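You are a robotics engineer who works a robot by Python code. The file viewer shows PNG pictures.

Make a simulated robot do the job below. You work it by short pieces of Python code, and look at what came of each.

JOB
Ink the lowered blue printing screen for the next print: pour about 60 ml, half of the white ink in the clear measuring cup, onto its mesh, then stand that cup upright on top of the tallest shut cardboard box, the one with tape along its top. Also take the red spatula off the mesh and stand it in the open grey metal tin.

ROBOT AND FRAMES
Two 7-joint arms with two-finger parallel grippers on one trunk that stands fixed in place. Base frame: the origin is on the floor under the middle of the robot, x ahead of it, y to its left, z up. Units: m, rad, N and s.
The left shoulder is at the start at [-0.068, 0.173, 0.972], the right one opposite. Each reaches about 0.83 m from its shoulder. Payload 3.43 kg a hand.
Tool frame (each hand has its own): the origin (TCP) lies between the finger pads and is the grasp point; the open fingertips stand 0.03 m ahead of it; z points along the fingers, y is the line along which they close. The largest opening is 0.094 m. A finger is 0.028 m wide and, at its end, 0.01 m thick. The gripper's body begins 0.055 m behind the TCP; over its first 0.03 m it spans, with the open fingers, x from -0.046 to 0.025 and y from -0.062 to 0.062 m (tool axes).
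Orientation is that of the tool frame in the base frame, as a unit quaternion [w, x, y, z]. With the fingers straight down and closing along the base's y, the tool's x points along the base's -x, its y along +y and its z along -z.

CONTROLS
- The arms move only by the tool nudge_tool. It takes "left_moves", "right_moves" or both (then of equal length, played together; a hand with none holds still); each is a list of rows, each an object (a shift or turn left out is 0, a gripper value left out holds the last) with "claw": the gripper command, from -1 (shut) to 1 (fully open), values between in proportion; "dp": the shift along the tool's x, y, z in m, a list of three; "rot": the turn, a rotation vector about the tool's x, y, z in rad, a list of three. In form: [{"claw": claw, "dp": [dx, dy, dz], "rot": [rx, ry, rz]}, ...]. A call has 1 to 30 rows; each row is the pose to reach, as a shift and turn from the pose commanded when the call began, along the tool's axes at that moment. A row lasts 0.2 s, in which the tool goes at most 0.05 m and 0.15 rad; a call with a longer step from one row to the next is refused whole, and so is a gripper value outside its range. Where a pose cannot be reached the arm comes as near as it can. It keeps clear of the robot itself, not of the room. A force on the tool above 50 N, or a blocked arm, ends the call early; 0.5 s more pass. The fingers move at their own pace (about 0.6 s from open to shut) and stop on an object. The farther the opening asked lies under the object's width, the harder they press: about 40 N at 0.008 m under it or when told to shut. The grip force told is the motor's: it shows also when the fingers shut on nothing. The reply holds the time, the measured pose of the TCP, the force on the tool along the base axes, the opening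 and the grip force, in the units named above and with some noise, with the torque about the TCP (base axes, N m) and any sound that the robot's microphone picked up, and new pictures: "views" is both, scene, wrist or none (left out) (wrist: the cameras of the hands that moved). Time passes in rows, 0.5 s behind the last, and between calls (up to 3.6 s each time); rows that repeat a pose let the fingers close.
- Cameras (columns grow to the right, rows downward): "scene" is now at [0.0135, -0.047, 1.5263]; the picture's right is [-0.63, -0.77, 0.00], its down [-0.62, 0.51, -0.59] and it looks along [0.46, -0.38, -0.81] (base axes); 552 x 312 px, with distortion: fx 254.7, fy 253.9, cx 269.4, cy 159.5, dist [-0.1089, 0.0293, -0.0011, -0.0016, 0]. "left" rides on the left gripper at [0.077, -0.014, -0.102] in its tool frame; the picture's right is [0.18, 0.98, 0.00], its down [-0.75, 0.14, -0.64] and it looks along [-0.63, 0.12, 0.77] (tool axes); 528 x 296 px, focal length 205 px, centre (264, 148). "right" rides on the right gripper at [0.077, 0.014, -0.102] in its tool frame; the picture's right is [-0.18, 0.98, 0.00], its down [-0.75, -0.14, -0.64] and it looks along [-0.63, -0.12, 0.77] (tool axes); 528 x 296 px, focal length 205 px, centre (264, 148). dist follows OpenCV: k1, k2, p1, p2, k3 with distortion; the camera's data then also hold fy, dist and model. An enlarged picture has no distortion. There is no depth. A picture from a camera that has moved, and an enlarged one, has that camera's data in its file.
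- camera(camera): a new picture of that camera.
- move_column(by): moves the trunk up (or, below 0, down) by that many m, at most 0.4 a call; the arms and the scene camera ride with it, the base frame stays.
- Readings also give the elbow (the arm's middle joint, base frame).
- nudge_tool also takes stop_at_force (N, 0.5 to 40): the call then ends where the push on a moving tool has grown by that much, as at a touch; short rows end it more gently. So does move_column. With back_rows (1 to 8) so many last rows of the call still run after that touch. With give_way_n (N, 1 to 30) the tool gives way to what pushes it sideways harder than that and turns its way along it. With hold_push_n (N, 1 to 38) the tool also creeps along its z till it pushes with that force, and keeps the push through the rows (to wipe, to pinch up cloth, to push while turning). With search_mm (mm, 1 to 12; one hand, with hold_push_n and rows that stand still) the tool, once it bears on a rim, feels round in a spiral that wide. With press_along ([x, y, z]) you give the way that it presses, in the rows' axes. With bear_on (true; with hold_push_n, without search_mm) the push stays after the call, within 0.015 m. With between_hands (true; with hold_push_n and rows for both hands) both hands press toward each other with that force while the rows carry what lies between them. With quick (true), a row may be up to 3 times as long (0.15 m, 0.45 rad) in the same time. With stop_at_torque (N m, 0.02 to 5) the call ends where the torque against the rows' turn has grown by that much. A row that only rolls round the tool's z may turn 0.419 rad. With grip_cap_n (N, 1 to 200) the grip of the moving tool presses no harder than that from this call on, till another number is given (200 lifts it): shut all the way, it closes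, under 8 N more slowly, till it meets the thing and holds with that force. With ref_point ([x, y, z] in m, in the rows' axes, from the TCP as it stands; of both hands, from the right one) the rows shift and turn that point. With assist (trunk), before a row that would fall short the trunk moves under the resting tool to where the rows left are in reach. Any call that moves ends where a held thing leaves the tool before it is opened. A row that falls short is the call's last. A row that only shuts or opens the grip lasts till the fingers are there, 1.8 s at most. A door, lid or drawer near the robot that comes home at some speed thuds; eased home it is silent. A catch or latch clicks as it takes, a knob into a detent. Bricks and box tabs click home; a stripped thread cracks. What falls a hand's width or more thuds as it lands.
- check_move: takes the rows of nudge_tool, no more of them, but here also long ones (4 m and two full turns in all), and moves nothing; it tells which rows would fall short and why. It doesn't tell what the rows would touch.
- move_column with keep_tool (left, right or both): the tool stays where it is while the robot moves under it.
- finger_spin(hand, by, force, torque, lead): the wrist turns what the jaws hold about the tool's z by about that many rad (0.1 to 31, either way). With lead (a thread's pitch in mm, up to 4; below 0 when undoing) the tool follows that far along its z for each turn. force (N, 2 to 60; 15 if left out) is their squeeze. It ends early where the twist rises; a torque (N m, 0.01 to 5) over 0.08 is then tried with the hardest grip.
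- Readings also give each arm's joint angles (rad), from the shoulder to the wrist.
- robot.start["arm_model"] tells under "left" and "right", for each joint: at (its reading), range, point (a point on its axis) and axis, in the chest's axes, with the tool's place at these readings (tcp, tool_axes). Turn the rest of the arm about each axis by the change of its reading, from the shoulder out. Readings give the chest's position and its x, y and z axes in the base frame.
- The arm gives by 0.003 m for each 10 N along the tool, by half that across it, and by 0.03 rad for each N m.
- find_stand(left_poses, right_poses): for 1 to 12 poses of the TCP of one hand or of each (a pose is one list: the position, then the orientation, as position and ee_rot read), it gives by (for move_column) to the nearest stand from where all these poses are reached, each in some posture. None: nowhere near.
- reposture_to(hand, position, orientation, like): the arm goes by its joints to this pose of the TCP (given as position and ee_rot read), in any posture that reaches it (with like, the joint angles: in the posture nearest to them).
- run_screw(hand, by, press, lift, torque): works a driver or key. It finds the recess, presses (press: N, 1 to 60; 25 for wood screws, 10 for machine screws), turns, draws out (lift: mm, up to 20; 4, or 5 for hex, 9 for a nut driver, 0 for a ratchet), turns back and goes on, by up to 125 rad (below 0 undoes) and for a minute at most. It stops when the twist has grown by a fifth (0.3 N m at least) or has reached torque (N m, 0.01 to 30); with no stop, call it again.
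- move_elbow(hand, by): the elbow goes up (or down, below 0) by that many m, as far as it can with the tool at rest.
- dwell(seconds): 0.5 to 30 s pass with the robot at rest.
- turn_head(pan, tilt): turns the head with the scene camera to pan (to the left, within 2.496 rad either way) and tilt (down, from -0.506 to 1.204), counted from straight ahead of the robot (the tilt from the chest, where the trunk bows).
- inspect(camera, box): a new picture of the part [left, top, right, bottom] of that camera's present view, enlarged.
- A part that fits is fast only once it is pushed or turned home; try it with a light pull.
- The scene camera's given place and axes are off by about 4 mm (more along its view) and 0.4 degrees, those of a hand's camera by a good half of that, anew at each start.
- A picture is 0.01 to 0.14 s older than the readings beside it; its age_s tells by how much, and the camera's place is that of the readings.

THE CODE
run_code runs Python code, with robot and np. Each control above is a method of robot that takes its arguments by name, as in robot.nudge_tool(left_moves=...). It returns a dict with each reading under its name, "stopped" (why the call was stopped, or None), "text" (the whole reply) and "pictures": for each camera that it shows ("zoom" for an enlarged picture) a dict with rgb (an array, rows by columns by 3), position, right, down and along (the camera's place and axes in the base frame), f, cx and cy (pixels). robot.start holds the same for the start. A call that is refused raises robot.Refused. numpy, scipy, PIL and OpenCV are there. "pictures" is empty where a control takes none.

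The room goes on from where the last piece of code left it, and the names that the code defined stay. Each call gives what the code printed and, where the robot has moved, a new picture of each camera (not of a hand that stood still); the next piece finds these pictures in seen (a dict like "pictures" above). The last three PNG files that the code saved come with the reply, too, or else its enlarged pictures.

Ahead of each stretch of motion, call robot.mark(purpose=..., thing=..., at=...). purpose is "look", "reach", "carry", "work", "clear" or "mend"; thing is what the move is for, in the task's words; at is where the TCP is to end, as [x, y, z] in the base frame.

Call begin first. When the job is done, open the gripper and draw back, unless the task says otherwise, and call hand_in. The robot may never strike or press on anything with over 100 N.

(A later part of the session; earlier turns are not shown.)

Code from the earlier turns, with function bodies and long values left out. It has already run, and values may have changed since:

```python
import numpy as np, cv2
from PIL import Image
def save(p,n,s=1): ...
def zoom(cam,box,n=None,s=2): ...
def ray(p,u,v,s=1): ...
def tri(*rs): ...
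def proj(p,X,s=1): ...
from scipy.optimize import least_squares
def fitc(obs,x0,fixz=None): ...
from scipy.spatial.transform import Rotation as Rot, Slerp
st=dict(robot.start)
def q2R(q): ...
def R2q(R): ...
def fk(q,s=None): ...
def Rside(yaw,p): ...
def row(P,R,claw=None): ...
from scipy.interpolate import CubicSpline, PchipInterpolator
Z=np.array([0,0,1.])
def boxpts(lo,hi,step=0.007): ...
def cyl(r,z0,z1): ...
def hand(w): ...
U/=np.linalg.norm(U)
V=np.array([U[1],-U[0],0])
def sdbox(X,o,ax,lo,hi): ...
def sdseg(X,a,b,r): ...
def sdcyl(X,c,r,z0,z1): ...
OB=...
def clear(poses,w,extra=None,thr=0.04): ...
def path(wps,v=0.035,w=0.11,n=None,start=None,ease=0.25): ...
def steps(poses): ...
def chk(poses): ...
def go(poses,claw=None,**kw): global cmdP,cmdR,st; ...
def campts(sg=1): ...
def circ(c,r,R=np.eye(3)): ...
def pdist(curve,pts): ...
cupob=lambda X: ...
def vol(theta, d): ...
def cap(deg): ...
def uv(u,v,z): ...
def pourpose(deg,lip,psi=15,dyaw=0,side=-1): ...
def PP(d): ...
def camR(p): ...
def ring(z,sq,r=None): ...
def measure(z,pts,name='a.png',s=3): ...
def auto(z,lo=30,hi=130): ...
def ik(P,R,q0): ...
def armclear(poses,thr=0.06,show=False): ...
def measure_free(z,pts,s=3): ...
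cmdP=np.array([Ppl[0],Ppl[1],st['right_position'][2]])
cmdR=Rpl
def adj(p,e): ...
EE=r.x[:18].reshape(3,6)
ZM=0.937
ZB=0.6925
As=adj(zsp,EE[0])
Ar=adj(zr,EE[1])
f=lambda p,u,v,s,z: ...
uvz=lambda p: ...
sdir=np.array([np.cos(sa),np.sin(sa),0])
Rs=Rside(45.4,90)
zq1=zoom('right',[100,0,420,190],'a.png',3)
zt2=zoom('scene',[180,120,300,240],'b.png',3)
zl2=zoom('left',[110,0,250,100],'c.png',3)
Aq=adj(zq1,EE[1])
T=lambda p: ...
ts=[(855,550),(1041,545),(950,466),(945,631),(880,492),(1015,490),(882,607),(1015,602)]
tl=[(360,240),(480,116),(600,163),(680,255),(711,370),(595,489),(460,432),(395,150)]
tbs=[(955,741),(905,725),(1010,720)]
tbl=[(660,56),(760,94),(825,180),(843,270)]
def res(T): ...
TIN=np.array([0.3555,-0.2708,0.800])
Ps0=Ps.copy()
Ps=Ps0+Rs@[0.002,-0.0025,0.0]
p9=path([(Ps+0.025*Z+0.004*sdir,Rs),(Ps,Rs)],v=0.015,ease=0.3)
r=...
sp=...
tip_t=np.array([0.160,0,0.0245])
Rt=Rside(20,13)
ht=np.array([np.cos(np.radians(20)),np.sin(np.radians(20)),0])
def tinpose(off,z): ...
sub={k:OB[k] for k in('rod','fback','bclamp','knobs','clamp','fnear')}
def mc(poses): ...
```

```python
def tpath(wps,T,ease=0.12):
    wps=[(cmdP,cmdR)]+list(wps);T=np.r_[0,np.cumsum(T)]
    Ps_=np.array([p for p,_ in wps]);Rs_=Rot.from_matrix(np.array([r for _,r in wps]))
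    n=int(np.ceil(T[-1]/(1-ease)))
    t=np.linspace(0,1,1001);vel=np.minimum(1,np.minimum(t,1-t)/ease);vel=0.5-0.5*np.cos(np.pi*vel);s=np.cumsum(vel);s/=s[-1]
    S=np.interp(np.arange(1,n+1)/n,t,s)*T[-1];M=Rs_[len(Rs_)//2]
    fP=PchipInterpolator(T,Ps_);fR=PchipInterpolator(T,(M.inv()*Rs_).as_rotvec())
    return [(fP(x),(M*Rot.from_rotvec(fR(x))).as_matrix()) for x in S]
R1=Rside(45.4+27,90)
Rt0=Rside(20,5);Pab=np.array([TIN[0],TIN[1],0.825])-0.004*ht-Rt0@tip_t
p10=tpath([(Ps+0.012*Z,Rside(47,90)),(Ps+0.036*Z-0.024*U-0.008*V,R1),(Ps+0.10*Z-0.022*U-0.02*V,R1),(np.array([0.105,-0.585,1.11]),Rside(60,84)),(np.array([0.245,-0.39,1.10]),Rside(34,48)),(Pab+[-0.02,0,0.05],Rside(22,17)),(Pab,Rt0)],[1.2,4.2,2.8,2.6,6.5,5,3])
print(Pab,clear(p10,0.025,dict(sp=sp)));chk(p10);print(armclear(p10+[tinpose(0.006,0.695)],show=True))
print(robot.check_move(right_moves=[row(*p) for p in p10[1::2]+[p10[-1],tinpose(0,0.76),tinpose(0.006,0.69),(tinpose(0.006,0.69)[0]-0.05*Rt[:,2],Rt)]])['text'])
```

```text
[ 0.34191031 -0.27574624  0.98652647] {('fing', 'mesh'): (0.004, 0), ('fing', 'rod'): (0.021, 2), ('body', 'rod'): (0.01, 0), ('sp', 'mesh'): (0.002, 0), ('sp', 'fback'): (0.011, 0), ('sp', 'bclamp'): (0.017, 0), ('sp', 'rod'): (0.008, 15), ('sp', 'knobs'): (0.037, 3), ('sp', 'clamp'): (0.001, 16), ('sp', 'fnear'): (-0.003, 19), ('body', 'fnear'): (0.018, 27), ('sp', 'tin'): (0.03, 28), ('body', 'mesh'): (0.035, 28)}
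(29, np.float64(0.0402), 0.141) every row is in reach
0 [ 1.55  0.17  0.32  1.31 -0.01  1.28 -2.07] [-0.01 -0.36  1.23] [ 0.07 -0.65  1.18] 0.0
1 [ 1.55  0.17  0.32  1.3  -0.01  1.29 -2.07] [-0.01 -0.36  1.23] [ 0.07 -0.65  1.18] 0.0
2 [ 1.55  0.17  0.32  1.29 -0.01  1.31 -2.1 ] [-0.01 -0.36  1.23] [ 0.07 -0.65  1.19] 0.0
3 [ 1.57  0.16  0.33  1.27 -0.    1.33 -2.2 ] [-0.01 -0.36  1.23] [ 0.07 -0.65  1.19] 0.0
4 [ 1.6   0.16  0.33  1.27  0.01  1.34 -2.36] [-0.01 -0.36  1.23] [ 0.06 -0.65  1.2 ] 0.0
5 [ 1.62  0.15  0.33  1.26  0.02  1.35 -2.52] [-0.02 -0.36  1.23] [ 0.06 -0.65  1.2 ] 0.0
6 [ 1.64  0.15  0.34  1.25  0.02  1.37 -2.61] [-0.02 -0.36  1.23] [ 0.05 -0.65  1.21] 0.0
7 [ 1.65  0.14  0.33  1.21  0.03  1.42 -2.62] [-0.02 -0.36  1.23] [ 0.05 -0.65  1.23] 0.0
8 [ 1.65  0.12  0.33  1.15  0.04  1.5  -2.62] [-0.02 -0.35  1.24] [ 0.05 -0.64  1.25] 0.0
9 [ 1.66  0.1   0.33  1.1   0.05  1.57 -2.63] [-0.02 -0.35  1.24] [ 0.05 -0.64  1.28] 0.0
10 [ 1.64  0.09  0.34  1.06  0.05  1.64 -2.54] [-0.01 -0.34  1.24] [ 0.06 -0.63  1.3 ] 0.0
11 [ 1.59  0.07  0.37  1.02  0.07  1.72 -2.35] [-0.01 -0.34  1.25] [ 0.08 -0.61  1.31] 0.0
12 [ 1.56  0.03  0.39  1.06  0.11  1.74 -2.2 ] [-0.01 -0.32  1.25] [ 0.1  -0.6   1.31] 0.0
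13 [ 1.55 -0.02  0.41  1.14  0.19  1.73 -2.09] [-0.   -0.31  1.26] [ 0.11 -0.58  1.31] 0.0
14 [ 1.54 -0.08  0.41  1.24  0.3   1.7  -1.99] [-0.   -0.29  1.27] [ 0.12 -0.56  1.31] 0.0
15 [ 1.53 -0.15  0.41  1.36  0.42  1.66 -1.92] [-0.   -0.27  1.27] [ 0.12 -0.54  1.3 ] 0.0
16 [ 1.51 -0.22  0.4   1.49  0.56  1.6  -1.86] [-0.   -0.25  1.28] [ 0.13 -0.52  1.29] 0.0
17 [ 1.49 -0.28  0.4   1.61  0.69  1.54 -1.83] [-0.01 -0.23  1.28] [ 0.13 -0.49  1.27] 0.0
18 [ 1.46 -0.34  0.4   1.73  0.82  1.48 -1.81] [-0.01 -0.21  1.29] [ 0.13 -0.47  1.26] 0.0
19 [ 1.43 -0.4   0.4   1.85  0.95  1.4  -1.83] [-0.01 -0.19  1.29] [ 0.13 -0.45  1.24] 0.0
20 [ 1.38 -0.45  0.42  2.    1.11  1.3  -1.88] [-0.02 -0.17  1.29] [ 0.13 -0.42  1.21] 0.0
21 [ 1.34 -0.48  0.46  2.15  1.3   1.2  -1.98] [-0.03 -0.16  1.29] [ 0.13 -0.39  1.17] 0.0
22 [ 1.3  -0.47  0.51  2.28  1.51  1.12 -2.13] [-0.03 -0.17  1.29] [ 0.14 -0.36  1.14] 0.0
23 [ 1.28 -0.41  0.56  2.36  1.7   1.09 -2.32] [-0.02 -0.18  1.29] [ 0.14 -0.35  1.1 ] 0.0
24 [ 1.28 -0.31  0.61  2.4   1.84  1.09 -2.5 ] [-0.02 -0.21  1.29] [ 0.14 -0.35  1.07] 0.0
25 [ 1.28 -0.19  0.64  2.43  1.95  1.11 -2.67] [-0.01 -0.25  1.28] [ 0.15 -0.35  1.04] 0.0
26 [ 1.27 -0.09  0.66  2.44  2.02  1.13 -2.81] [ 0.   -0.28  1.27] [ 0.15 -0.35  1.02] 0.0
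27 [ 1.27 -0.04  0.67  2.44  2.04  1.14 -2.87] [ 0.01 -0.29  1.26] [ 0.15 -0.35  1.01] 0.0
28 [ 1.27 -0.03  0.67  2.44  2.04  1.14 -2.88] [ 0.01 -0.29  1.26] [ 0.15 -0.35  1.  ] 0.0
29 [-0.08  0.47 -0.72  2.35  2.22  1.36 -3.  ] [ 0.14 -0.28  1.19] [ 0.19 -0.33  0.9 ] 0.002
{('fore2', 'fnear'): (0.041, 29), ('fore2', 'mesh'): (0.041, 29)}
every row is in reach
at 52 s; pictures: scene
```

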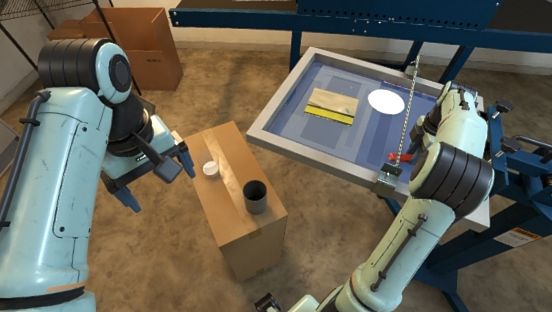

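```python
def plan(psi,pit0=10,pit1=13):
    global Rt,ht
    Rt=Rside(psi,pit1);ht=np.array([np.cos(np.radians(psi)),np.sin(np.radians(psi)),0])
    Rt0=Rside(psi,pit0);Pab=np.array([TIN[0],TIN[1],0.825])-0.002*ht-Rt0@tip_t
    yaw=lambda a:72.4+(psi-72.4)*a
    p=tpath([(Ps+0.012*Z,Rside(47,90)),(Ps+0.036*Z-0.024*U-0.008*V,R1),(Ps+0.10*Z-0.022*U-0.02*V,R1),(np.array([0.10,-0.585,1.115]),Rside(yaw(0.12),88)),(np.array([0.26,-0.37,1.125]),Rside(yaw(0.68),63)),(Pab+[-0.012,-0.008,0.065],Rside(yaw(0.96),26)),(Pab,Rt0)],[1.2,4.2,2.6,2.4,7,5.8,3])
    ins=[tinpose(0.006*(0.825-z)/0.13,z) for z in np.linspace(0.81,0.69,7)]
    return p,ins
for psi in (12,5,-5,-20,-35):
    p,ins=plan(psi)
    q=np.array(st['right_joint angles']);Q=[]
    for P,R in p+ins: q,e=ik(P,R,q);Q.append(q)
    Q=np.array(Q)
    print(psi,steps(p),'above',Q[len(p)-1].round(2),'in',Q[-1].round(2),'maxdq',np.abs(np.diff(Q,axis=0)).max(0).round(2))
    print('   ',clear(p[9:]+ins[:-2],0.025,dict(sp=sp),0.035))
    print('   ',robot.check_move(right_moves=[row(*a) for a in p[2::2]+[p[-1]]+ins+[(ins[-1][0]-0.05*Rt[:,2],Rt)]])['text'])
```

```text
12 (30, np.float64(0.0421), 0.14) above [ 1.34 -0.13  0.85  2.47  2.29  0.99 -2.9 ] in [ 2.25 -1.27  1.57  2.51  2.79  1.63 -2.22] maxdq [0.83 0.31 0.71 0.14 0.26 0.26 0.28]
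    {('sp', 'rod'): (0.027, 0), ('sp', 'bclamp'): (0.033, 0), ('sp', 'clamp'): (0.017, 8), ('sp', 'fnear'): (0.035, 11), ('body', 'fnear'): (0.021, 23), ('sp', 'tin'): (0.009, 25), ('body', 'mesh'): (0.021, 25), ('sp', 'box'): (0.035, 25)}
    every row is in reach
5 (30, np.float64(0.0421), 0.14) above [ 1.62 -0.27  1.15  2.53  2.49  1.05 -2.88] in [ 2.25 -1.27  1.59  2.52  2.86  1.56 -2.2 ] maxdq [0.37 0.45 0.32 0.14 0.32 0.27 0.36]
    {('sp', 'rod'): (0.027, 0), ('sp', 'bclamp'): (0.033, 0), ('sp', 'clamp'): (0.016, 8), ('sp', 'tin'): (0.009, 25), ('body', 'fnear'): (0.027, 24), ('body', 'mesh'): (0.027, 25), ('sp', 'box'): (0.035, 25)}
    right hand would fall short: row 23 (row 23: joint 4 at its end (1 is at the shoulder); short by 0.013 m and 0.0 rad; the last pose is in reach with the trunk moved by -0.15 m; with assist the robot looks for a place from which the rows are in reach)
-5 (30, np.float64(0.0421), 0.141) above [ 1.86 -0.77  1.28  2.57  2.69  1.2  -2.47] in [ 2.25 -1.12  1.64  2.51  2.86  1.42 -2.29] maxdq [0.14 0.11 0.16 0.14 0.39 0.19 0.3 ]
    {('sp', 'rod'): (0.027, 0), ('sp', 'bclamp'): (0.033, 0), ('sp', 'clamp'): (0.017, 8), ('sp', 'tin'): (0.009, 25), ('fing', 'fnear'): (0.03, 23), ('fing', 'ffront'): (0.03, 23), ('fing', 'mesh'): (0.03, 23), ('sp', 'fnear'): (0.033, 25), ('sp', 'ffront'): (0.033, 25), ('sp', 'mesh'): (0.034, 25), ('sp', 'box'): (0.035, 25)}
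    right hand would fall short: row 14, 15, 21, 22, 23 (row 14: joint 4 at its end (1 is at the shoulder); short by 0.004 m and 0.017 rad; the last pose is in reach with the trunk moved by -0.2 m; with assist the robot looks for a place from which the rows are in reach)
-20 (30, np.float64(0.0421), 0.162) above [ 1.88 -1.35  1.22  2.57  2.85  1.01 -1.9 ] in [ 2.13 -1.47  1.44  2.49  2.86  1.14 -1.8 ] maxdq [0.14 0.13 0.11 0.14 0.44 0.21 0.26]
    {('sp', 'rod'): (0.027, 0), ('sp', 'bclamp'): (0.033, 0), ('sp', 'clamp'): (0.016, 8), ('sp', 'tin'): (0.009, 25), ('fing', 'mesh'): (0.024, 23), ('fing', 'fnear'): (0.024, 23), ('fing', 'ffront'): (0.026, 23), ('sp', 'fnear'): (0.021, 25), ('sp', 'ffront'): (0.021, 25), ('sp', 'mesh'): (0.024, 25), ('sp', 'box'): (0.035, 25)}
    right hand would fall short: row 14, 15, 23 (row 14: joint 4 at its end (1 is at the shoulder); short by 0.005 m and 0.017 rad; the last pose is in reach with the trunk moved by -0.2 m; with assist the robot looks for a place from which the rows are in reach)
-35 (30, np.float64(0.0422), 0.184) above [ 1.78 -1.47  1.23  2.49  2.86  0.58 -1.75] in [ 1.99 -1.47  1.45  2.42  2.86  0.67 -1.67] maxdq [0.12 0.19 0.12 0.13 0.42 0.22 0.26]
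    {('sp', 'rod'): (0.027, 0), ('sp', 'bclamp'): (0.033, 0), ('sp', 'clamp'): (0.021, 7), ('sp', 'tin'): (0.009, 25), ('fing', 'mesh'): (0.022, 23), ('fing', 'fnear'): (0.022, 23), ('fing', 'ffront'): (0.031, 23), ('sp', 'fnear'): (0.013, 25), ('sp', 'ffront'): (0.014, 25), ('sp', 'mesh'): (0.017, 25), ('sp', 'box'): (0.035, 25)}
    right hand would fall short: row 20, 21, 22, 23 (row 20: joint 1, 7 at its end (1 is at the shoulder); short by 0.021 m and 0.0 rad; the last pose is in reach with the trunk moved by -0.05 m; with assist the robot looks for a place from which the rows are in reach)
at 52 s; pictures: scene
```

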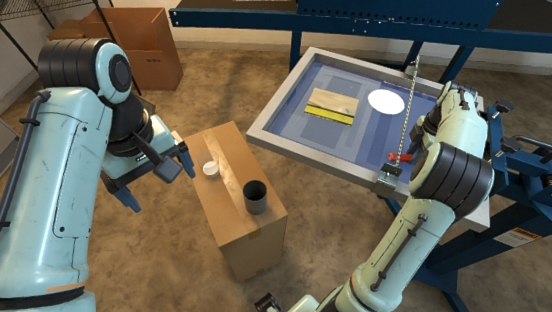

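```python
psi=10;Rt=Rside(psi,14);ht=np.array([np.cos(np.radians(psi)),np.sin(np.radians(psi)),0])
Pab=tinpose(0.0,0.83)[0]
qa,e=ik(Pab,Rt,np.array([0.75,-0.1,0.3,2.45,-0.5,-0.9,0.2]));print(qa.round(2),e)
qi,e=ik(*tinpose(0.006,0.69),qa);print(qi.round(2),e)
Pl=Ps+0.10*Z-0.022*U-0.02*V
ql,e=ik(Pl,R1,np.array(st['right_joint angles']));print(ql.round(2))
for a in np.linspace(0,1,11):
    q=ql+(qa-ql)*a;P,R,_=fk(q);z_=R[:,2]
    print(round(a,1),P.round(3),np.degrees([np.arctan2(z_[1],z_[0]),np.arcsin(-z_[2])]).round(),(P+R@tip_t).round(3),R[:,1].round(2),clear([(P,R)],0.025,dict(sp=sp),0.03))
```

```text
[ 0.71 -0.11  0.34  2.43 -0.77 -0.78  0.19] 0.00016570904581185864
[ 0.69  0.39  0.24  2.42 -0.65 -1.1  -0.24] 0.00030727149645026763
[ 1.64  0.1   0.31  1.1   0.05  1.57 -2.63]
code35:10: RuntimeWarning: invalid value encountered in arcsin
  print(round(a,1),P.round(3),np.degrees([np.arctan2(z_[1],z_[0]),np.arcsin(-z_[2])]).round(),(P+R@tip_t).round(3),R[:,1].round(2),clear([(P,R)],0.025,dict(sp=sp),0.03))
0.0 [ 0.046 -0.637  1.07 ] [-122.   nan] [-0.002 -0.79   1.045] [-0.95  0.3   0.  ] {('sp', 'rod'): (0.025, 0)}
0.1 [ 0.075 -0.651  1.039] [-97.  83.] [-0.    -0.795  1.034] [-0.88  0.47 -0.05] {('fing', 'rod'): (0.024, 0), ('sp', 'rod'): (-0.004, 0)}
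0.2 [ 0.11  -0.658  1.013] [-89.  75.] [ 0.014 -0.788  1.021] [-0.8   0.58 -0.16] {('fing', 'rod'): (-0.004, 0), ('sp', 'mesh'): (0.028, 0), ('sp', 'rod'): (0.012, 0)}
0.3 [ 0.151 -0.656  0.991] [-80.  68.] [ 0.039 -0.772  1.002] [-0.7   0.65 -0.31] {('fing', 'mesh'): (0.016, 0), ('fing', 'rod'): (-0.003, 0), ('body', 'rod'): (0.004, 0), ('sp', 'mesh'): (0.005, 0), ('sp', 'rod'): (0.022, 0)}
0.4 [ 0.197 -0.643  0.975] [-69.  61.] [ 0.074 -0.748  0.977] [-0.58  0.67 -0.46] {('fing', 'mesh'): (-0.002, 0), ('body', 'rod'): (0.018, 0), ('sp', 'mesh'): (-0.002, 0), ('sp', 'sq'): (0.018, 0)}
0.5 [ 0.246 -0.615  0.964] [-57.  54.] [ 0.119 -0.714  0.944] [-0.44  0.68 -0.59] {('fing', 'mesh'): (-0.002, 0), ('fing', 'sq'): (0.015, 0), ('cam', 'rod'): (0.013, 0), ('sp', 'mesh'): (-0.002, 0), ('sp', 'sq'): (-0.009, 0)}
0.6 [ 0.294 -0.571  0.958] [-44.  46.] [ 0.174 -0.667  0.906] [-0.28  0.7  -0.66] {('fing', 'mesh'): (-0.002, 0), ('fing', 'sq'): (-0.008, 0), ('body', 'mesh'): (0.015, 0), ('sp', 'mesh'): (-0.002, 0), ('sp', 'sq'): (-0.005, 0)}
0.7 [ 0.336 -0.512  0.957] [-31.  39.] [ 0.235 -0.603  0.869] [-0.14  0.76 -0.63] {('fing', 'mesh'): (-0.002, 0), ('fing', 'sq'): (0.023, 0), ('body', 'mesh'): (0.004, 0), ('body', 'fnear'): (-0.003, 0), ('cam', 'mesh'): (0.02, 0), ('cam', 'fnear'): (0.013, 0), ('wrist', 'fnear'): (0.026, 0), ('sp', 'mesh'): (-0.002, 0), ('sp', 'sq'): (0.026, 0)}
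0.8 [ 0.366 -0.439  0.963] [-17.  31.] [ 0.294 -0.515  0.839] [-0.05  0.86 -0.51] {('fing', 'mesh'): (-0.002, 0), ('fing', 'fnear'): (-0.007, 0), ('body', 'mesh'): (0.005, 0), ('body', 'fnear'): (-0.015, 0), ('cam', 'mesh'): (-0.002, 0), ('cam', 'fnear'): (-0.016, 0), ('wrist', 'fnear'): (0.014, 0), ('sp', 'mesh'): (-0.002, 0), ('sp', 'ffront'): (0.021, 0)}
0.9 [ 0.378 -0.355  0.974] [-4. 23.] [ 0.339 -0.403  0.824] [-0.06  0.96 -0.29] {('fing', 'mesh'): (0.006, 0), ('fing', 'fnear'): (-0.014, 0), ('fing', 'ffront'): (0.001, 0), ('body', 'fnear'): (0.005, 0), ('cam', 'mesh'): (0.02, 0), ('cam', 'fnear'): (0.021, 0), ('wrist', 'fnear'): (0.026, 0), ('sp', 'mesh'): (-0.002, 0), ('sp', 'fnear'): (-0.016, 0), ('sp', 'ffront'): (0.002, 0)}
1.0 [ 0.37  -0.268  0.991] [10. 14.] [ 0.356 -0.271  0.83 ] [-0.17  0.98 -0.  ] {('body', 'fnear'): (0.027, 0)}
at 52 s; pictures: none, as the robot has not moved
```

```python
psi=11;Rt=Rside(psi,14);ht=np.array([np.cos(np.radians(psi)),np.sin(np.radians(psi)),0]);lt=np.cross(Z,ht)
Pab=tinpose(0.0,0.828)[0]+0.005*lt
rz=lambda d:Rot.from_rotvec([0,0,np.radians(d)]).as_matrix()
def plan2(az):
    return tpath([(Ps+0.012*Z,Rside(47,90)),(Ps+0.036*Z-0.024*U-0.008*V,R1),(Ps+0.10*Z-0.022*U-0.02*V,R1),(np.array([0.10,-0.595,1.12]),Rside(58,88)),(np.array([0.29,-0.395,1.135]),Rside(az-6,56)@rz(-28)),(np.array([0.365,-0.30,1.06]),Rside(az,29)@rz(-9)),(Pab,Rt)],[1.1,3.8,2.3,2.4,7,4.6,3.8],ease=0.11)
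for az in (0,-5,-10,-14,-18,-22,-26):
    p=plan2(az)
    print(az,steps(p),clear(p[9:],0.025,dict(sp=sp),0.035))
    print('   ',robot.check_move(right_moves=[row(*a) for a in p+[(Pab,Rt@rz(-140))]])['text'])
p=plan2(-14);print(armclear(p,show=True))
```

```text
0 (29, np.float64(0.0418), 0.158) {('sp', 'clamp'): (0.022, 7), ('sp', 'fnear'): (0.008, 12), ('sp', 'mesh'): (0.016, 12), ('body', 'fnear'): (0.03, 19), ('sp', 'tin'): (0.029, 19)}
    every row is in reach
-5 (29, np.float64(0.0418), 0.158) {('sp', 'clamp'): (0.022, 7), ('sp', 'fnear'): (0.012, 11), ('sp', 'mesh'): (0.021, 12), ('body', 'fnear'): (0.03, 19), ('sp', 'tin'): (0.029, 19)}
    every row is in reach
-10 (29, np.float64(0.0418), 0.158) {('sp', 'clamp'): (0.023, 7), ('sp', 'fnear'): (0.017, 11), ('sp', 'mesh'): (0.027, 12), ('body', 'fnear'): (0.03, 19), ('sp', 'tin'): (0.029, 19)}
    every row is in reach
-14 (29, np.float64(0.0418), 0.168) {('sp', 'clamp'): (0.023, 7), ('sp', 'fnear'): (0.023, 11), ('sp', 'mesh'): (0.033, 12), ('body', 'fnear'): (0.03, 19), ('sp', 'tin'): (0.029, 19)}
    every row is in reach
-18 (29, np.float64(0.0418), 0.179) {('sp', 'clamp'): (0.024, 7), ('sp', 'fnear'): (0.029, 12), ('body', 'fnear'): (0.03, 19), ('sp', 'tin'): (0.029, 19)}
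    every row is in reach
-22 (29, np.float64(0.0418), 0.191) {('sp', 'clamp'): (0.026, 7), ('sp', 'fnear'): (0.033, 12), ('body', 'fnear'): (0.03, 19), ('sp', 'tin'): (0.029, 19)}
    every row is in reach
-26 (29, np.float64(0.0418), 0.204) {('sp', 'clamp'): (0.027, 7), ('body', 'fnear'): (0.03, 19), ('sp', 'tin'): (0.029, 19)}
    every row is in reach
0 [ 1.55  0.17  0.32  1.31 -0.01  1.28 -2.07] [-0.01 -0.36  1.23] [ 0.07 -0.65  1.18] 0.0
1 [ 1.55  0.17  0.32  1.3  -0.01  1.3  -2.08] [-0.01 -0.36  1.23] [ 0.07 -0.65  1.18] 0.0
2 [ 1.56  0.17  0.32  1.28 -0.01  1.32 -2.11] [-0.01 -0.36  1.23] [ 0.07 -0.65  1.19] 0.0
3 [ 1.58  0.16  0.33  1.27  0.    1.33 -2.24] [-0.01 -0.36  1.23] [ 0.07 -0.65  1.19] 0.0
4 [ 1.61  0.16  0.33  1.27  0.01  1.35 -2.43] [-0.02 -0.36  1.23] [ 0.06 -0.65  1.2 ] 0.0
5 [ 1.63  0.15  0.34  1.26  0.02  1.36 -2.57] [-0.02 -0.36  1.23] [ 0.05 -0.65  1.21] 0.0
6 [ 1.64  0.14  0.33  1.23  0.03  1.4  -2.61] [-0.02 -0.36  1.23] [ 0.05 -0.65  1.22] 0.0
7 [ 1.65  0.13  0.33  1.17  0.04  1.48 -2.62] [-0.02 -0.35  1.24] [ 0.05 -0.64  1.24] 0.0
8 [ 1.66  0.11  0.33  1.1   0.05  1.57 -2.63] [-0.02 -0.35  1.24] [ 0.05 -0.64  1.27] 0.0
9 [ 1.64  0.09  0.34  1.04  0.05  1.65 -2.53] [-0.01 -0.34  1.24] [ 0.06 -0.63  1.3 ] 0.0
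10 [ 1.58  0.07  0.37  0.99  0.03  1.72 -2.31] [-0.01 -0.33  1.25] [ 0.08 -0.61  1.32] 0.0
11 [ 1.54  0.03  0.4   1.02  0.04  1.73 -2.12] [-0.01 -0.32  1.25] [ 0.11 -0.59  1.33] 0.0
12 [ 1.52 -0.04  0.43  1.11  0.09  1.68 -1.94] [-0.   -0.3   1.26] [ 0.12 -0.57  1.33] 0.0
13 [ 1.52 -0.13  0.44  1.22  0.18  1.59 -1.76] [-0.   -0.27  1.27] [ 0.14 -0.53  1.33] 0.0
14 [ 1.51 -0.23  0.46  1.35  0.27  1.48 -1.6 ] [-0.   -0.24  1.28] [ 0.15 -0.5   1.33] 0.0
15 [ 1.51 -0.34  0.49  1.48  0.36  1.35 -1.45] [-0.   -0.21  1.29] [ 0.16 -0.46  1.33] 0.0
16 [ 1.51 -0.45  0.53  1.59  0.46  1.22 -1.32] [-0.   -0.17  1.29] [ 0.17 -0.41  1.32] 0.0
17 [ 1.5  -0.54  0.57  1.68  0.54  1.1  -1.21] [-0.01 -0.14  1.29] [ 0.18 -0.38  1.31] 0.0
18 [ 1.49 -0.61  0.6   1.76  0.62  1.   -1.14] [-0.01 -0.12  1.28] [ 0.18 -0.35  1.3 ] 0.0
19 [ 1.45 -0.66  0.65  1.86  0.72  0.85 -1.11] [-0.01 -0.1   1.28] [ 0.19 -0.32  1.28] 0.0
20 [ 1.39 -0.68  0.7   1.98  0.84  0.65 -1.12] [-0.03 -0.09  1.28] [ 0.19 -0.3   1.25] 0.0
21 [ 1.27 -0.63  0.75  2.1   0.99  0.4  -1.19] [-0.04 -0.11  1.29] [ 0.2  -0.27  1.21] 0.0
22 [ 0.9  -0.45  0.64  2.21  1.    0.02 -1.23] [-0.07 -0.18  1.29] [ 0.19 -0.26  1.17] 0.001
23 [ 0.45 -0.33  0.34  2.3   0.66 -0.23 -0.94] [-0.08 -0.24  1.29] [ 0.19 -0.25  1.14] 0.001
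24 [ 0.17 -0.27  0.07  2.38  0.27 -0.36 -0.62] [-0.07 -0.27  1.28] [ 0.18 -0.26  1.11] 0.001
25 [ 0.01 -0.22 -0.15  2.43 -0.17 -0.48 -0.29] [-0.06 -0.29  1.27] [ 0.18 -0.27  1.08] 0.001
26 [-0.02 -0.16 -0.28  2.44 -0.54 -0.62 -0.02] [-0.04 -0.29  1.27] [ 0.17 -0.29  1.06] 0.001
27 [-0.01 -0.12 -0.33  2.44 -0.71 -0.72  0.09] [-0.02 -0.3   1.27] [ 0.17 -0.3   1.04] 0.0
28 [-0.01 -0.11 -0.34  2.44 -0.74 -0.73  0.1 ] [-0.02 -0.3   1.27] [ 0.17 -0.3   1.04] 0.0
{}
at 52 s; pictures: scene
```

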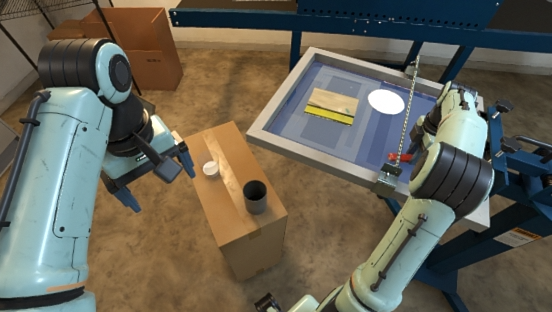

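```python
from scipy.optimize import brentq
def ik3(P,R,q0,q3):
    def res(q):
        p,r,_=fk(q);return np.r_[(p-P)*10,Rot.from_matrix(r@R.T).as_rotvec()*3,(q[2]-q3),(q-q0)*0.001]
    return least_squares(res,q0).x
qa=ik3(Pab,Rt,qa,0.15);print(qa.round(2))
def plan3(j5mid=0.0,zmid=1.125):
    A=np.linspace(0,1,41);out=[]
    zf_=PchipInterpolator([0,0.16,0.45,0.72,1],[Pl[2],1.112,zmid,1.095,Pab[2]])
    g6=PchipInterpolator([0,0.3,0.65,1],[0,0.08,0.45,1]);g5=PchipInterpolator([0,0.7,1],[ql[4],j5mid,qa[4]])
    g4=PchipInterpolator([0,0.15,0.7,1],[0,0.04,0.75,1]);g1=PchipInterpolator([0,0.15,0.7,1],[0,0.1,0.8,1])
    for a in A[1:]:
        q=ql+(qa-ql)*g1(a);q[5]=ql[5]+(qa[5]-ql[5])*g6(a);q[4]=g5(a);q[3]=ql[3]+(qa[3]-ql[3])*g4(a)
        q[6]=(ql[6]+ql[4])+(qa[6]+qa[4]-ql[6]-ql[4])*g1(a)-q[4]
        def fz(v): q[1]=v;return fk(q)[0][2]-zf_(a)
        q[1]=brentq(fz,-1,0.6);P,R,_=fk(q);out.append((P,Rot.from_matrix(R).as_matrix()))
    out[-1]=(Pab,Rt)
    w=[(Ps+0.012*Z,Rside(47,90)),(Ps+0.036*Z-0.024*U-0.008*V,R1),(Pl,R1)]+out[3::4]
    T=[1.1,4.1,2.2]+[max(np.linalg.norm(b[0]-a[0])/0.04,Rot.from_matrix(a[1].T@b[1]).magnitude()/0.13) for a,b in zip(w[2:],w[3:])]
    return tpath(w,T,ease=0.11)
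for j5 in (-0.3,0,0.3):
    p=plan3(j5)
    print(j5,steps(p),clear(p[9:],0.025,dict(sp=sp),0.05))
    if len(p)<30: print('   ',robot.check_move(right_moves=[row(*a) for a in p+[(Pab,Rt@rz(-140))]])['text'])
p=plan3(0)
for P,R in p: print(P.round(3),R[:,2].round(2),(P+R@tip_t).round(3))
sv=(Rt,ht);pf,_=plan(16);print('flip probe',robot.check_move(right_moves=[row(*a) for a in pf[1:]+[(pf[-1][0],pf[-1][1]@rz(-140))]])['text']);Rt,ht=sv
```

```text
[ 0.51 -0.1   0.15  2.44 -0.77 -0.77  0.16]
-0.3 (31, np.float64(0.0379), 0.149) {('sp', 'rod'): (0.027, 9), ('sp', 'clamp'): (0.013, 10), ('sp', 'fnear'): (-0.016, 16), ('sp', 'mesh'): (-0.002, 17), ('fing', 'fnear'): (0.021, 18), ('fing', 'ffront'): (0.025, 18), ('cam', 'fnear'): (0.047, 16), ('sp', 'ffront'): (0.026, 18), ('body', 'fnear'): (0.027, 19), ('sp', 'tin'): (0.029, 21)}
0 (30, np.float64(0.0406), 0.15) {('sp', 'rod'): (0.036, 8), ('sp', 'clamp'): (0.02, 9), ('sp', 'fnear'): (-0.017, 15), ('sp', 'mesh'): (-0.002, 16), ('fing', 'fnear'): (0.017, 17), ('cam', 'fnear'): (0.043, 15), ('fing', 'ffront'): (0.023, 17), ('sp', 'ffront'): (0.022, 17), ('body', 'fnear'): (0.025, 18), ('fing', 'mesh'): (0.049, 18), ('sp', 'tin'): (0.029, 20)}
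0.3 (31, np.float64(0.0441), 0.148) {('fing', 'rod'): (0.048, 0), ('sp', 'rod'): (0.038, 0), ('sp', 'clamp'): (0.037, 0), ('sp', 'fnear'): (-0.017, 16), ('sp', 'mesh'): (-0.002, 17), ('fing', 'fnear'): (0.013, 18), ('cam', 'fnear'): (0.039, 15), ('fing', 'ffront'): (0.02, 18), ('sp', 'ffront'): (0.021, 18), ('body', 'fnear'): (0.024, 19), ('fing', 'mesh'): (0.045, 18), ('sp', 'tin'): (0.029, 19)}
[ 0.074 -0.646  0.971] [-0.  0. -1.] [-0.038 -0.76   0.946]
[ 0.074 -0.646  0.976] [-0.  0. -1.] [-0.037 -0.761  0.952]
[ 0.074 -0.646  0.984] [ 0. -0. -1.] [-0.033 -0.765  0.959]
[ 0.069 -0.647  0.989] [ 0. -0. -1.] [-0.025 -0.776  0.965]
[ 0.061 -0.648  0.994] [ 0. -0. -1.] [-0.013 -0.79   0.969]
[ 0.053 -0.649  0.999] [ 0. -0. -1.] [-0.002 -0.799  0.974]
[ 0.049 -0.649  1.008] [-0.  0. -1.] [ 0.    -0.801  0.984]
[ 0.047 -0.645  1.035] [-0.  0. -1.] [-1.000e-03 -7.970e-01  1.011e+00]
[ 0.046 -0.638  1.069] [-0.  0. -1.] [-0.002 -0.79   1.044]
[ 0.069 -0.623  1.097] [ 0.01 -0.06 -1.  ] [ 0.015 -0.775  1.081]
[ 0.102 -0.606  1.113] [ 0.05 -0.13 -0.99] [ 0.038 -0.754  1.105]
[ 0.132 -0.581  1.119] [ 0.09 -0.17 -0.98] [ 0.055 -0.723  1.111]
[ 0.157 -0.551  1.122] [ 0.14 -0.2  -0.97] [ 0.067 -0.685  1.112]
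[ 0.178 -0.521  1.124] [ 0.2  -0.24 -0.95] [ 0.077 -0.647  1.109]
[ 0.195 -0.5    1.124] [ 0.27 -0.28 -0.92] [ 0.085 -0.617  1.102]
[ 0.209 -0.482  1.124] [ 0.35 -0.32 -0.88] [ 0.094 -0.592  1.091]
[ 0.222 -0.467  1.122] [ 0.42 -0.35 -0.84] [ 0.105 -0.57   1.077]
[ 0.235 -0.453  1.117] [ 0.5  -0.37 -0.78] [ 0.119 -0.55   1.057]
[ 0.249 -0.441  1.11 ] [ 0.57 -0.38 -0.73] [ 0.136 -0.531  1.036]
[ 0.263 -0.431  1.102] [ 0.64 -0.39 -0.66] [ 0.158 -0.514  1.012]
[ 0.28  -0.422  1.092] [ 0.71 -0.39 -0.59] [ 0.185 -0.5    0.987]
[ 0.3   -0.415  1.078] [ 0.77 -0.38 -0.51] [ 0.217 -0.487  0.959]
[ 0.321 -0.4    1.062] [ 0.83 -0.33 -0.46] [ 0.253 -0.465  0.931]
[ 0.341 -0.376  1.044] [ 0.88 -0.25 -0.4 ] [ 0.289 -0.434  0.903]
[ 0.352 -0.353  1.03 ] [ 0.92 -0.17 -0.34] [ 0.314 -0.402  0.88 ]
[ 0.36  -0.328  1.016] [ 0.95 -0.08 -0.31] [ 0.333 -0.366  0.861]
[ 0.366 -0.301  1.004] [ 0.96  0.03 -0.28] [ 0.346 -0.326  0.845]
[ 0.369 -0.278  0.994] [ 0.96  0.13 -0.25] [ 0.353 -0.289  0.833]
[ 0.369 -0.265  0.99 ] [ 0.95  0.18 -0.24] [ 0.354 -0.269  0.829]
[ 0.369 -0.263  0.989] [ 0.95  0.19 -0.24] [ 0.355 -0.266  0.828]
flip probe every row is in reach
at 52 s; pictures: scene
```

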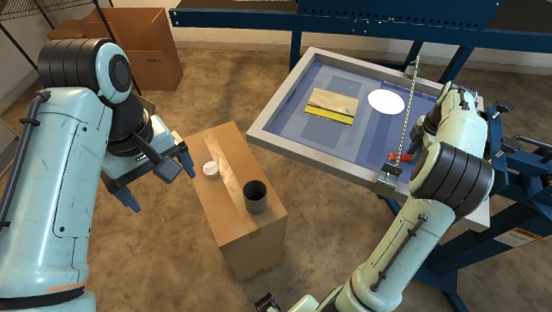

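```python
def dense(wps,T,N=400):
    wps=[(cmdP,cmdR)]+list(wps);T=np.r_[0,np.cumsum(T)]
    Ps_=np.array([p for p,_ in wps]);Rs_=Rot.from_matrix(np.array([r for _,r in wps]));M=Rs_[len(Rs_)//2+1]
    fP=PchipInterpolator(T,Ps_);fR=PchipInterpolator(T,(M.inv()*Rs_).as_rotvec())
    return T,fP,lambda x:M*Rot.from_rotvec(fR(x))
def retime(wps,T,vf,wf,ease=0.11):
    T,fP,fR=dense(wps,T);s=np.linspace(0,T[-1],600);P=fP(s);R=fR(s)
    dt=np.maximum(np.linalg.norm(np.diff(P,axis=0),axis=1)/vf(s[1:]),(R[:-1].inv()*R[1:]).magnitude()/wf(s[1:]));tt=np.r_[0,np.cumsum(dt)]
    n=int(np.ceil(tt[-1]/(1-ease)));t=np.linspace(0,1,1001);vel=np.minimum(1,np.minimum(t,1-t)/ease);vel=0.5-0.5*np.cos(np.pi*vel);c=np.cumsum(vel);c/=c[-1]
    S=np.interp(np.interp(np.arange(1,n+1)/n,t,c)*tt[-1],tt,s)
    return [(fP(x),fR(x).as_matrix()) for x in S]
def plan4(az):
    return retime([(Ps+0.012*Z,Rside(47,90)),(Ps+0.036*Z-0.024*U-0.008*V,R1),(Pl,R1),(np.array([0.10,-0.595,1.125]),Rside(58,88)),(np.array([0.285,-0.375,1.145]),Rside(az-6,58)@rz(-28)),(np.array([0.362,-0.282,1.07]),Rside(az,29)@rz(-8)),(Pab,Rt)],[1.1,3.8,2.3,2.4,7.5,4.6,3.8],lambda s:np.interp(s,[0,4,7],[0.01,0.015,0.045]),lambda s:np.interp(s,[0,7],[0.125,0.14]))
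ins=[(tinpose(0.005*(0.825-z)/0.13,z)[0],Rt) for z in np.linspace(0.80,0.69,5)]
for az in (-4,-8,-12,-16):
    p=plan4(az)
    print(az,steps(p),clear(p[:9],0.025,dict(sp=sp),0.02),clear(p[9:],0.025,dict(sp=sp),0.05),armclear(p))
    print('   ',robot.check_move(right_moves=[row(*a) for a in p[8:]+ins+[(ins[-1][0]-0.03*Rt[:,2],Rt)]])['text'])
```

```text
-4 (25, np.float64(0.0443), 0.138) {('fing', 'mesh'): (0.004, 0), ('body', 'rod'): (0.011, 0), ('sp', 'mesh'): (0.002, 0), ('sp', 'fback'): (0.011, 0), ('sp', 'bclamp'): (0.017, 0), ('sp', 'rod'): (0.015, 6)} {('sp', 'clamp'): (0.034, 5), ('sp', 'fnear'): (0.038, 9), ('sp', 'mesh'): (0.049, 10), ('fing', 'fnear'): (0.045, 15), ('fing', 'ffront'): (0.046, 14), ('body', 'fnear'): (0.03, 15), ('sp', 'tin'): (0.029, 15)} {}
    every row is in reach
-8 (26, np.float64(0.0427), 0.137) {('fing', 'mesh'): (0.004, 0), ('body', 'rod'): (0.011, 0), ('sp', 'mesh'): (0.002, 0), ('sp', 'fback'): (0.011, 0), ('sp', 'bclamp'): (0.017, 0), ('sp', 'rod'): (0.015, 6)} {('sp', 'clamp'): (0.039, 5), ('sp', 'fnear'): (0.046, 10), ('fing', 'fnear'): (0.045, 16), ('fing', 'ffront'): (0.046, 14), ('body', 'fnear'): (0.03, 16), ('sp', 'tin'): (0.029, 16)} {}
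    every row is in reach
-12 (27, np.float64(0.0424), 0.136) {('fing', 'mesh'): (0.004, 0), ('body', 'rod'): (0.011, 0), ('sp', 'mesh'): (0.002, 0), ('sp', 'fback'): (0.011, 0), ('sp', 'bclamp'): (0.017, 0), ('sp', 'rod'): (0.015, 6)} {('sp', 'clamp'): (0.034, 6), ('sp', 'fnear'): (0.049, 13), ('fing', 'fnear'): (0.045, 17), ('fing', 'ffront'): (0.046, 15), ('body', 'fnear'): (0.03, 17), ('sp', 'tin'): (0.029, 17)} {}
    every row is in reach
-16 (28, np.float64(0.0422), 0.136) {('fing', 'mesh'): (0.004, 0), ('body', 'rod'): (0.011, 0), ('sp', 'mesh'): (0.002, 0), ('sp', 'fback'): (0.011, 0), ('sp', 'bclamp'): (0.017, 0), ('sp', 'rod'): (0.016, 6)} {('sp', 'clamp'): (0.037, 6), ('fing', 'fnear'): (0.045, 18), ('fing', 'ffront'): (0.045, 16), ('body', 'fnear'): (0.03, 18), ('sp', 'tin'): (0.029, 18)} {}
    every row is in reach
at 52 s; pictures: scene
```

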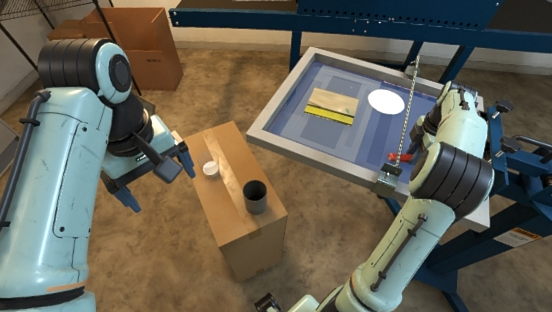

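```python
p10=plan4(-12)
robot.mark(purpose='carry',thing='red spatula',at=tinpose(0.005,0.695)[0].tolist())
r=go(p10,views='both')
zq3=zoom('right',[100,0,420,190],'a.png',3)
zt3=zoom('scene',[200,110,340,240],'b.png',3)
zl3=zoom('left',[40,0,250,120],'c.png',3)
def overlay(z,e,n):
    im=np.array(Image.fromarray(z['rgb']).resize((z['rgb'].shape[1]*3,z['rgb'].shape[0]*3),Image.LANCZOS))
    P=np.array(st['right_position']);R=q2R(st['right_ee_rot'])
    L=np.array([[x,y,0.0245] for x in np.linspace(-0.07,0.16,24) for y in(-0.017,0.017)])
    for u,v in proj(adj(z,e),L@R.T+P,3): cv2.circle(im,(int(u),int(v)),2,(0,255,0),-1)
    for u,v in proj(adj(z,e),circ(TIN,0.039)[::20],3): cv2.circle(im,(int(u),int(v)),2,(255,0,0),-1)
    save(im,n)
overlay(zt3,EE[0],'b.png');overlay(zl3,EE[2],'c.png')
```

```text
clock: 58.6
right_position: [0.3683, -0.2612, 0.9888]
right_ee_rot: [0.613, -0.075, 0.784, 0.061]
right_force: [0.2, 0.1, 0.2]
right_moment: [0.03, 0.0, 0.02]
right_width: 0.0248
right_gripper_force: 31.6
right_joint angles: [-0.585, -0.159, -0.867, 2.442, -0.674, -0.675, -0.012]
right_elbow: [-0.0271, -0.3184, 1.2559]
right joints allow a turn about the tool's z of: [5.236, -2.967]
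trunk travel left (down, up): [-0.251, 0.085]
chest position: [-0.0966, -0.0003, 0.976]
chest axes: [[0.9866, 0.0, -0.163], [0.0, 1.0, 0.0001], [0.163, -0.0001, 0.9866]]
head pan, tilt: [-0.688, 0.939]
err [-0.0009  0.0018 -0.0004] [ 0.0038 -0.0004  0.0017]
at 59 s; pictures: scene, right, a.png, b.png, c.png
```

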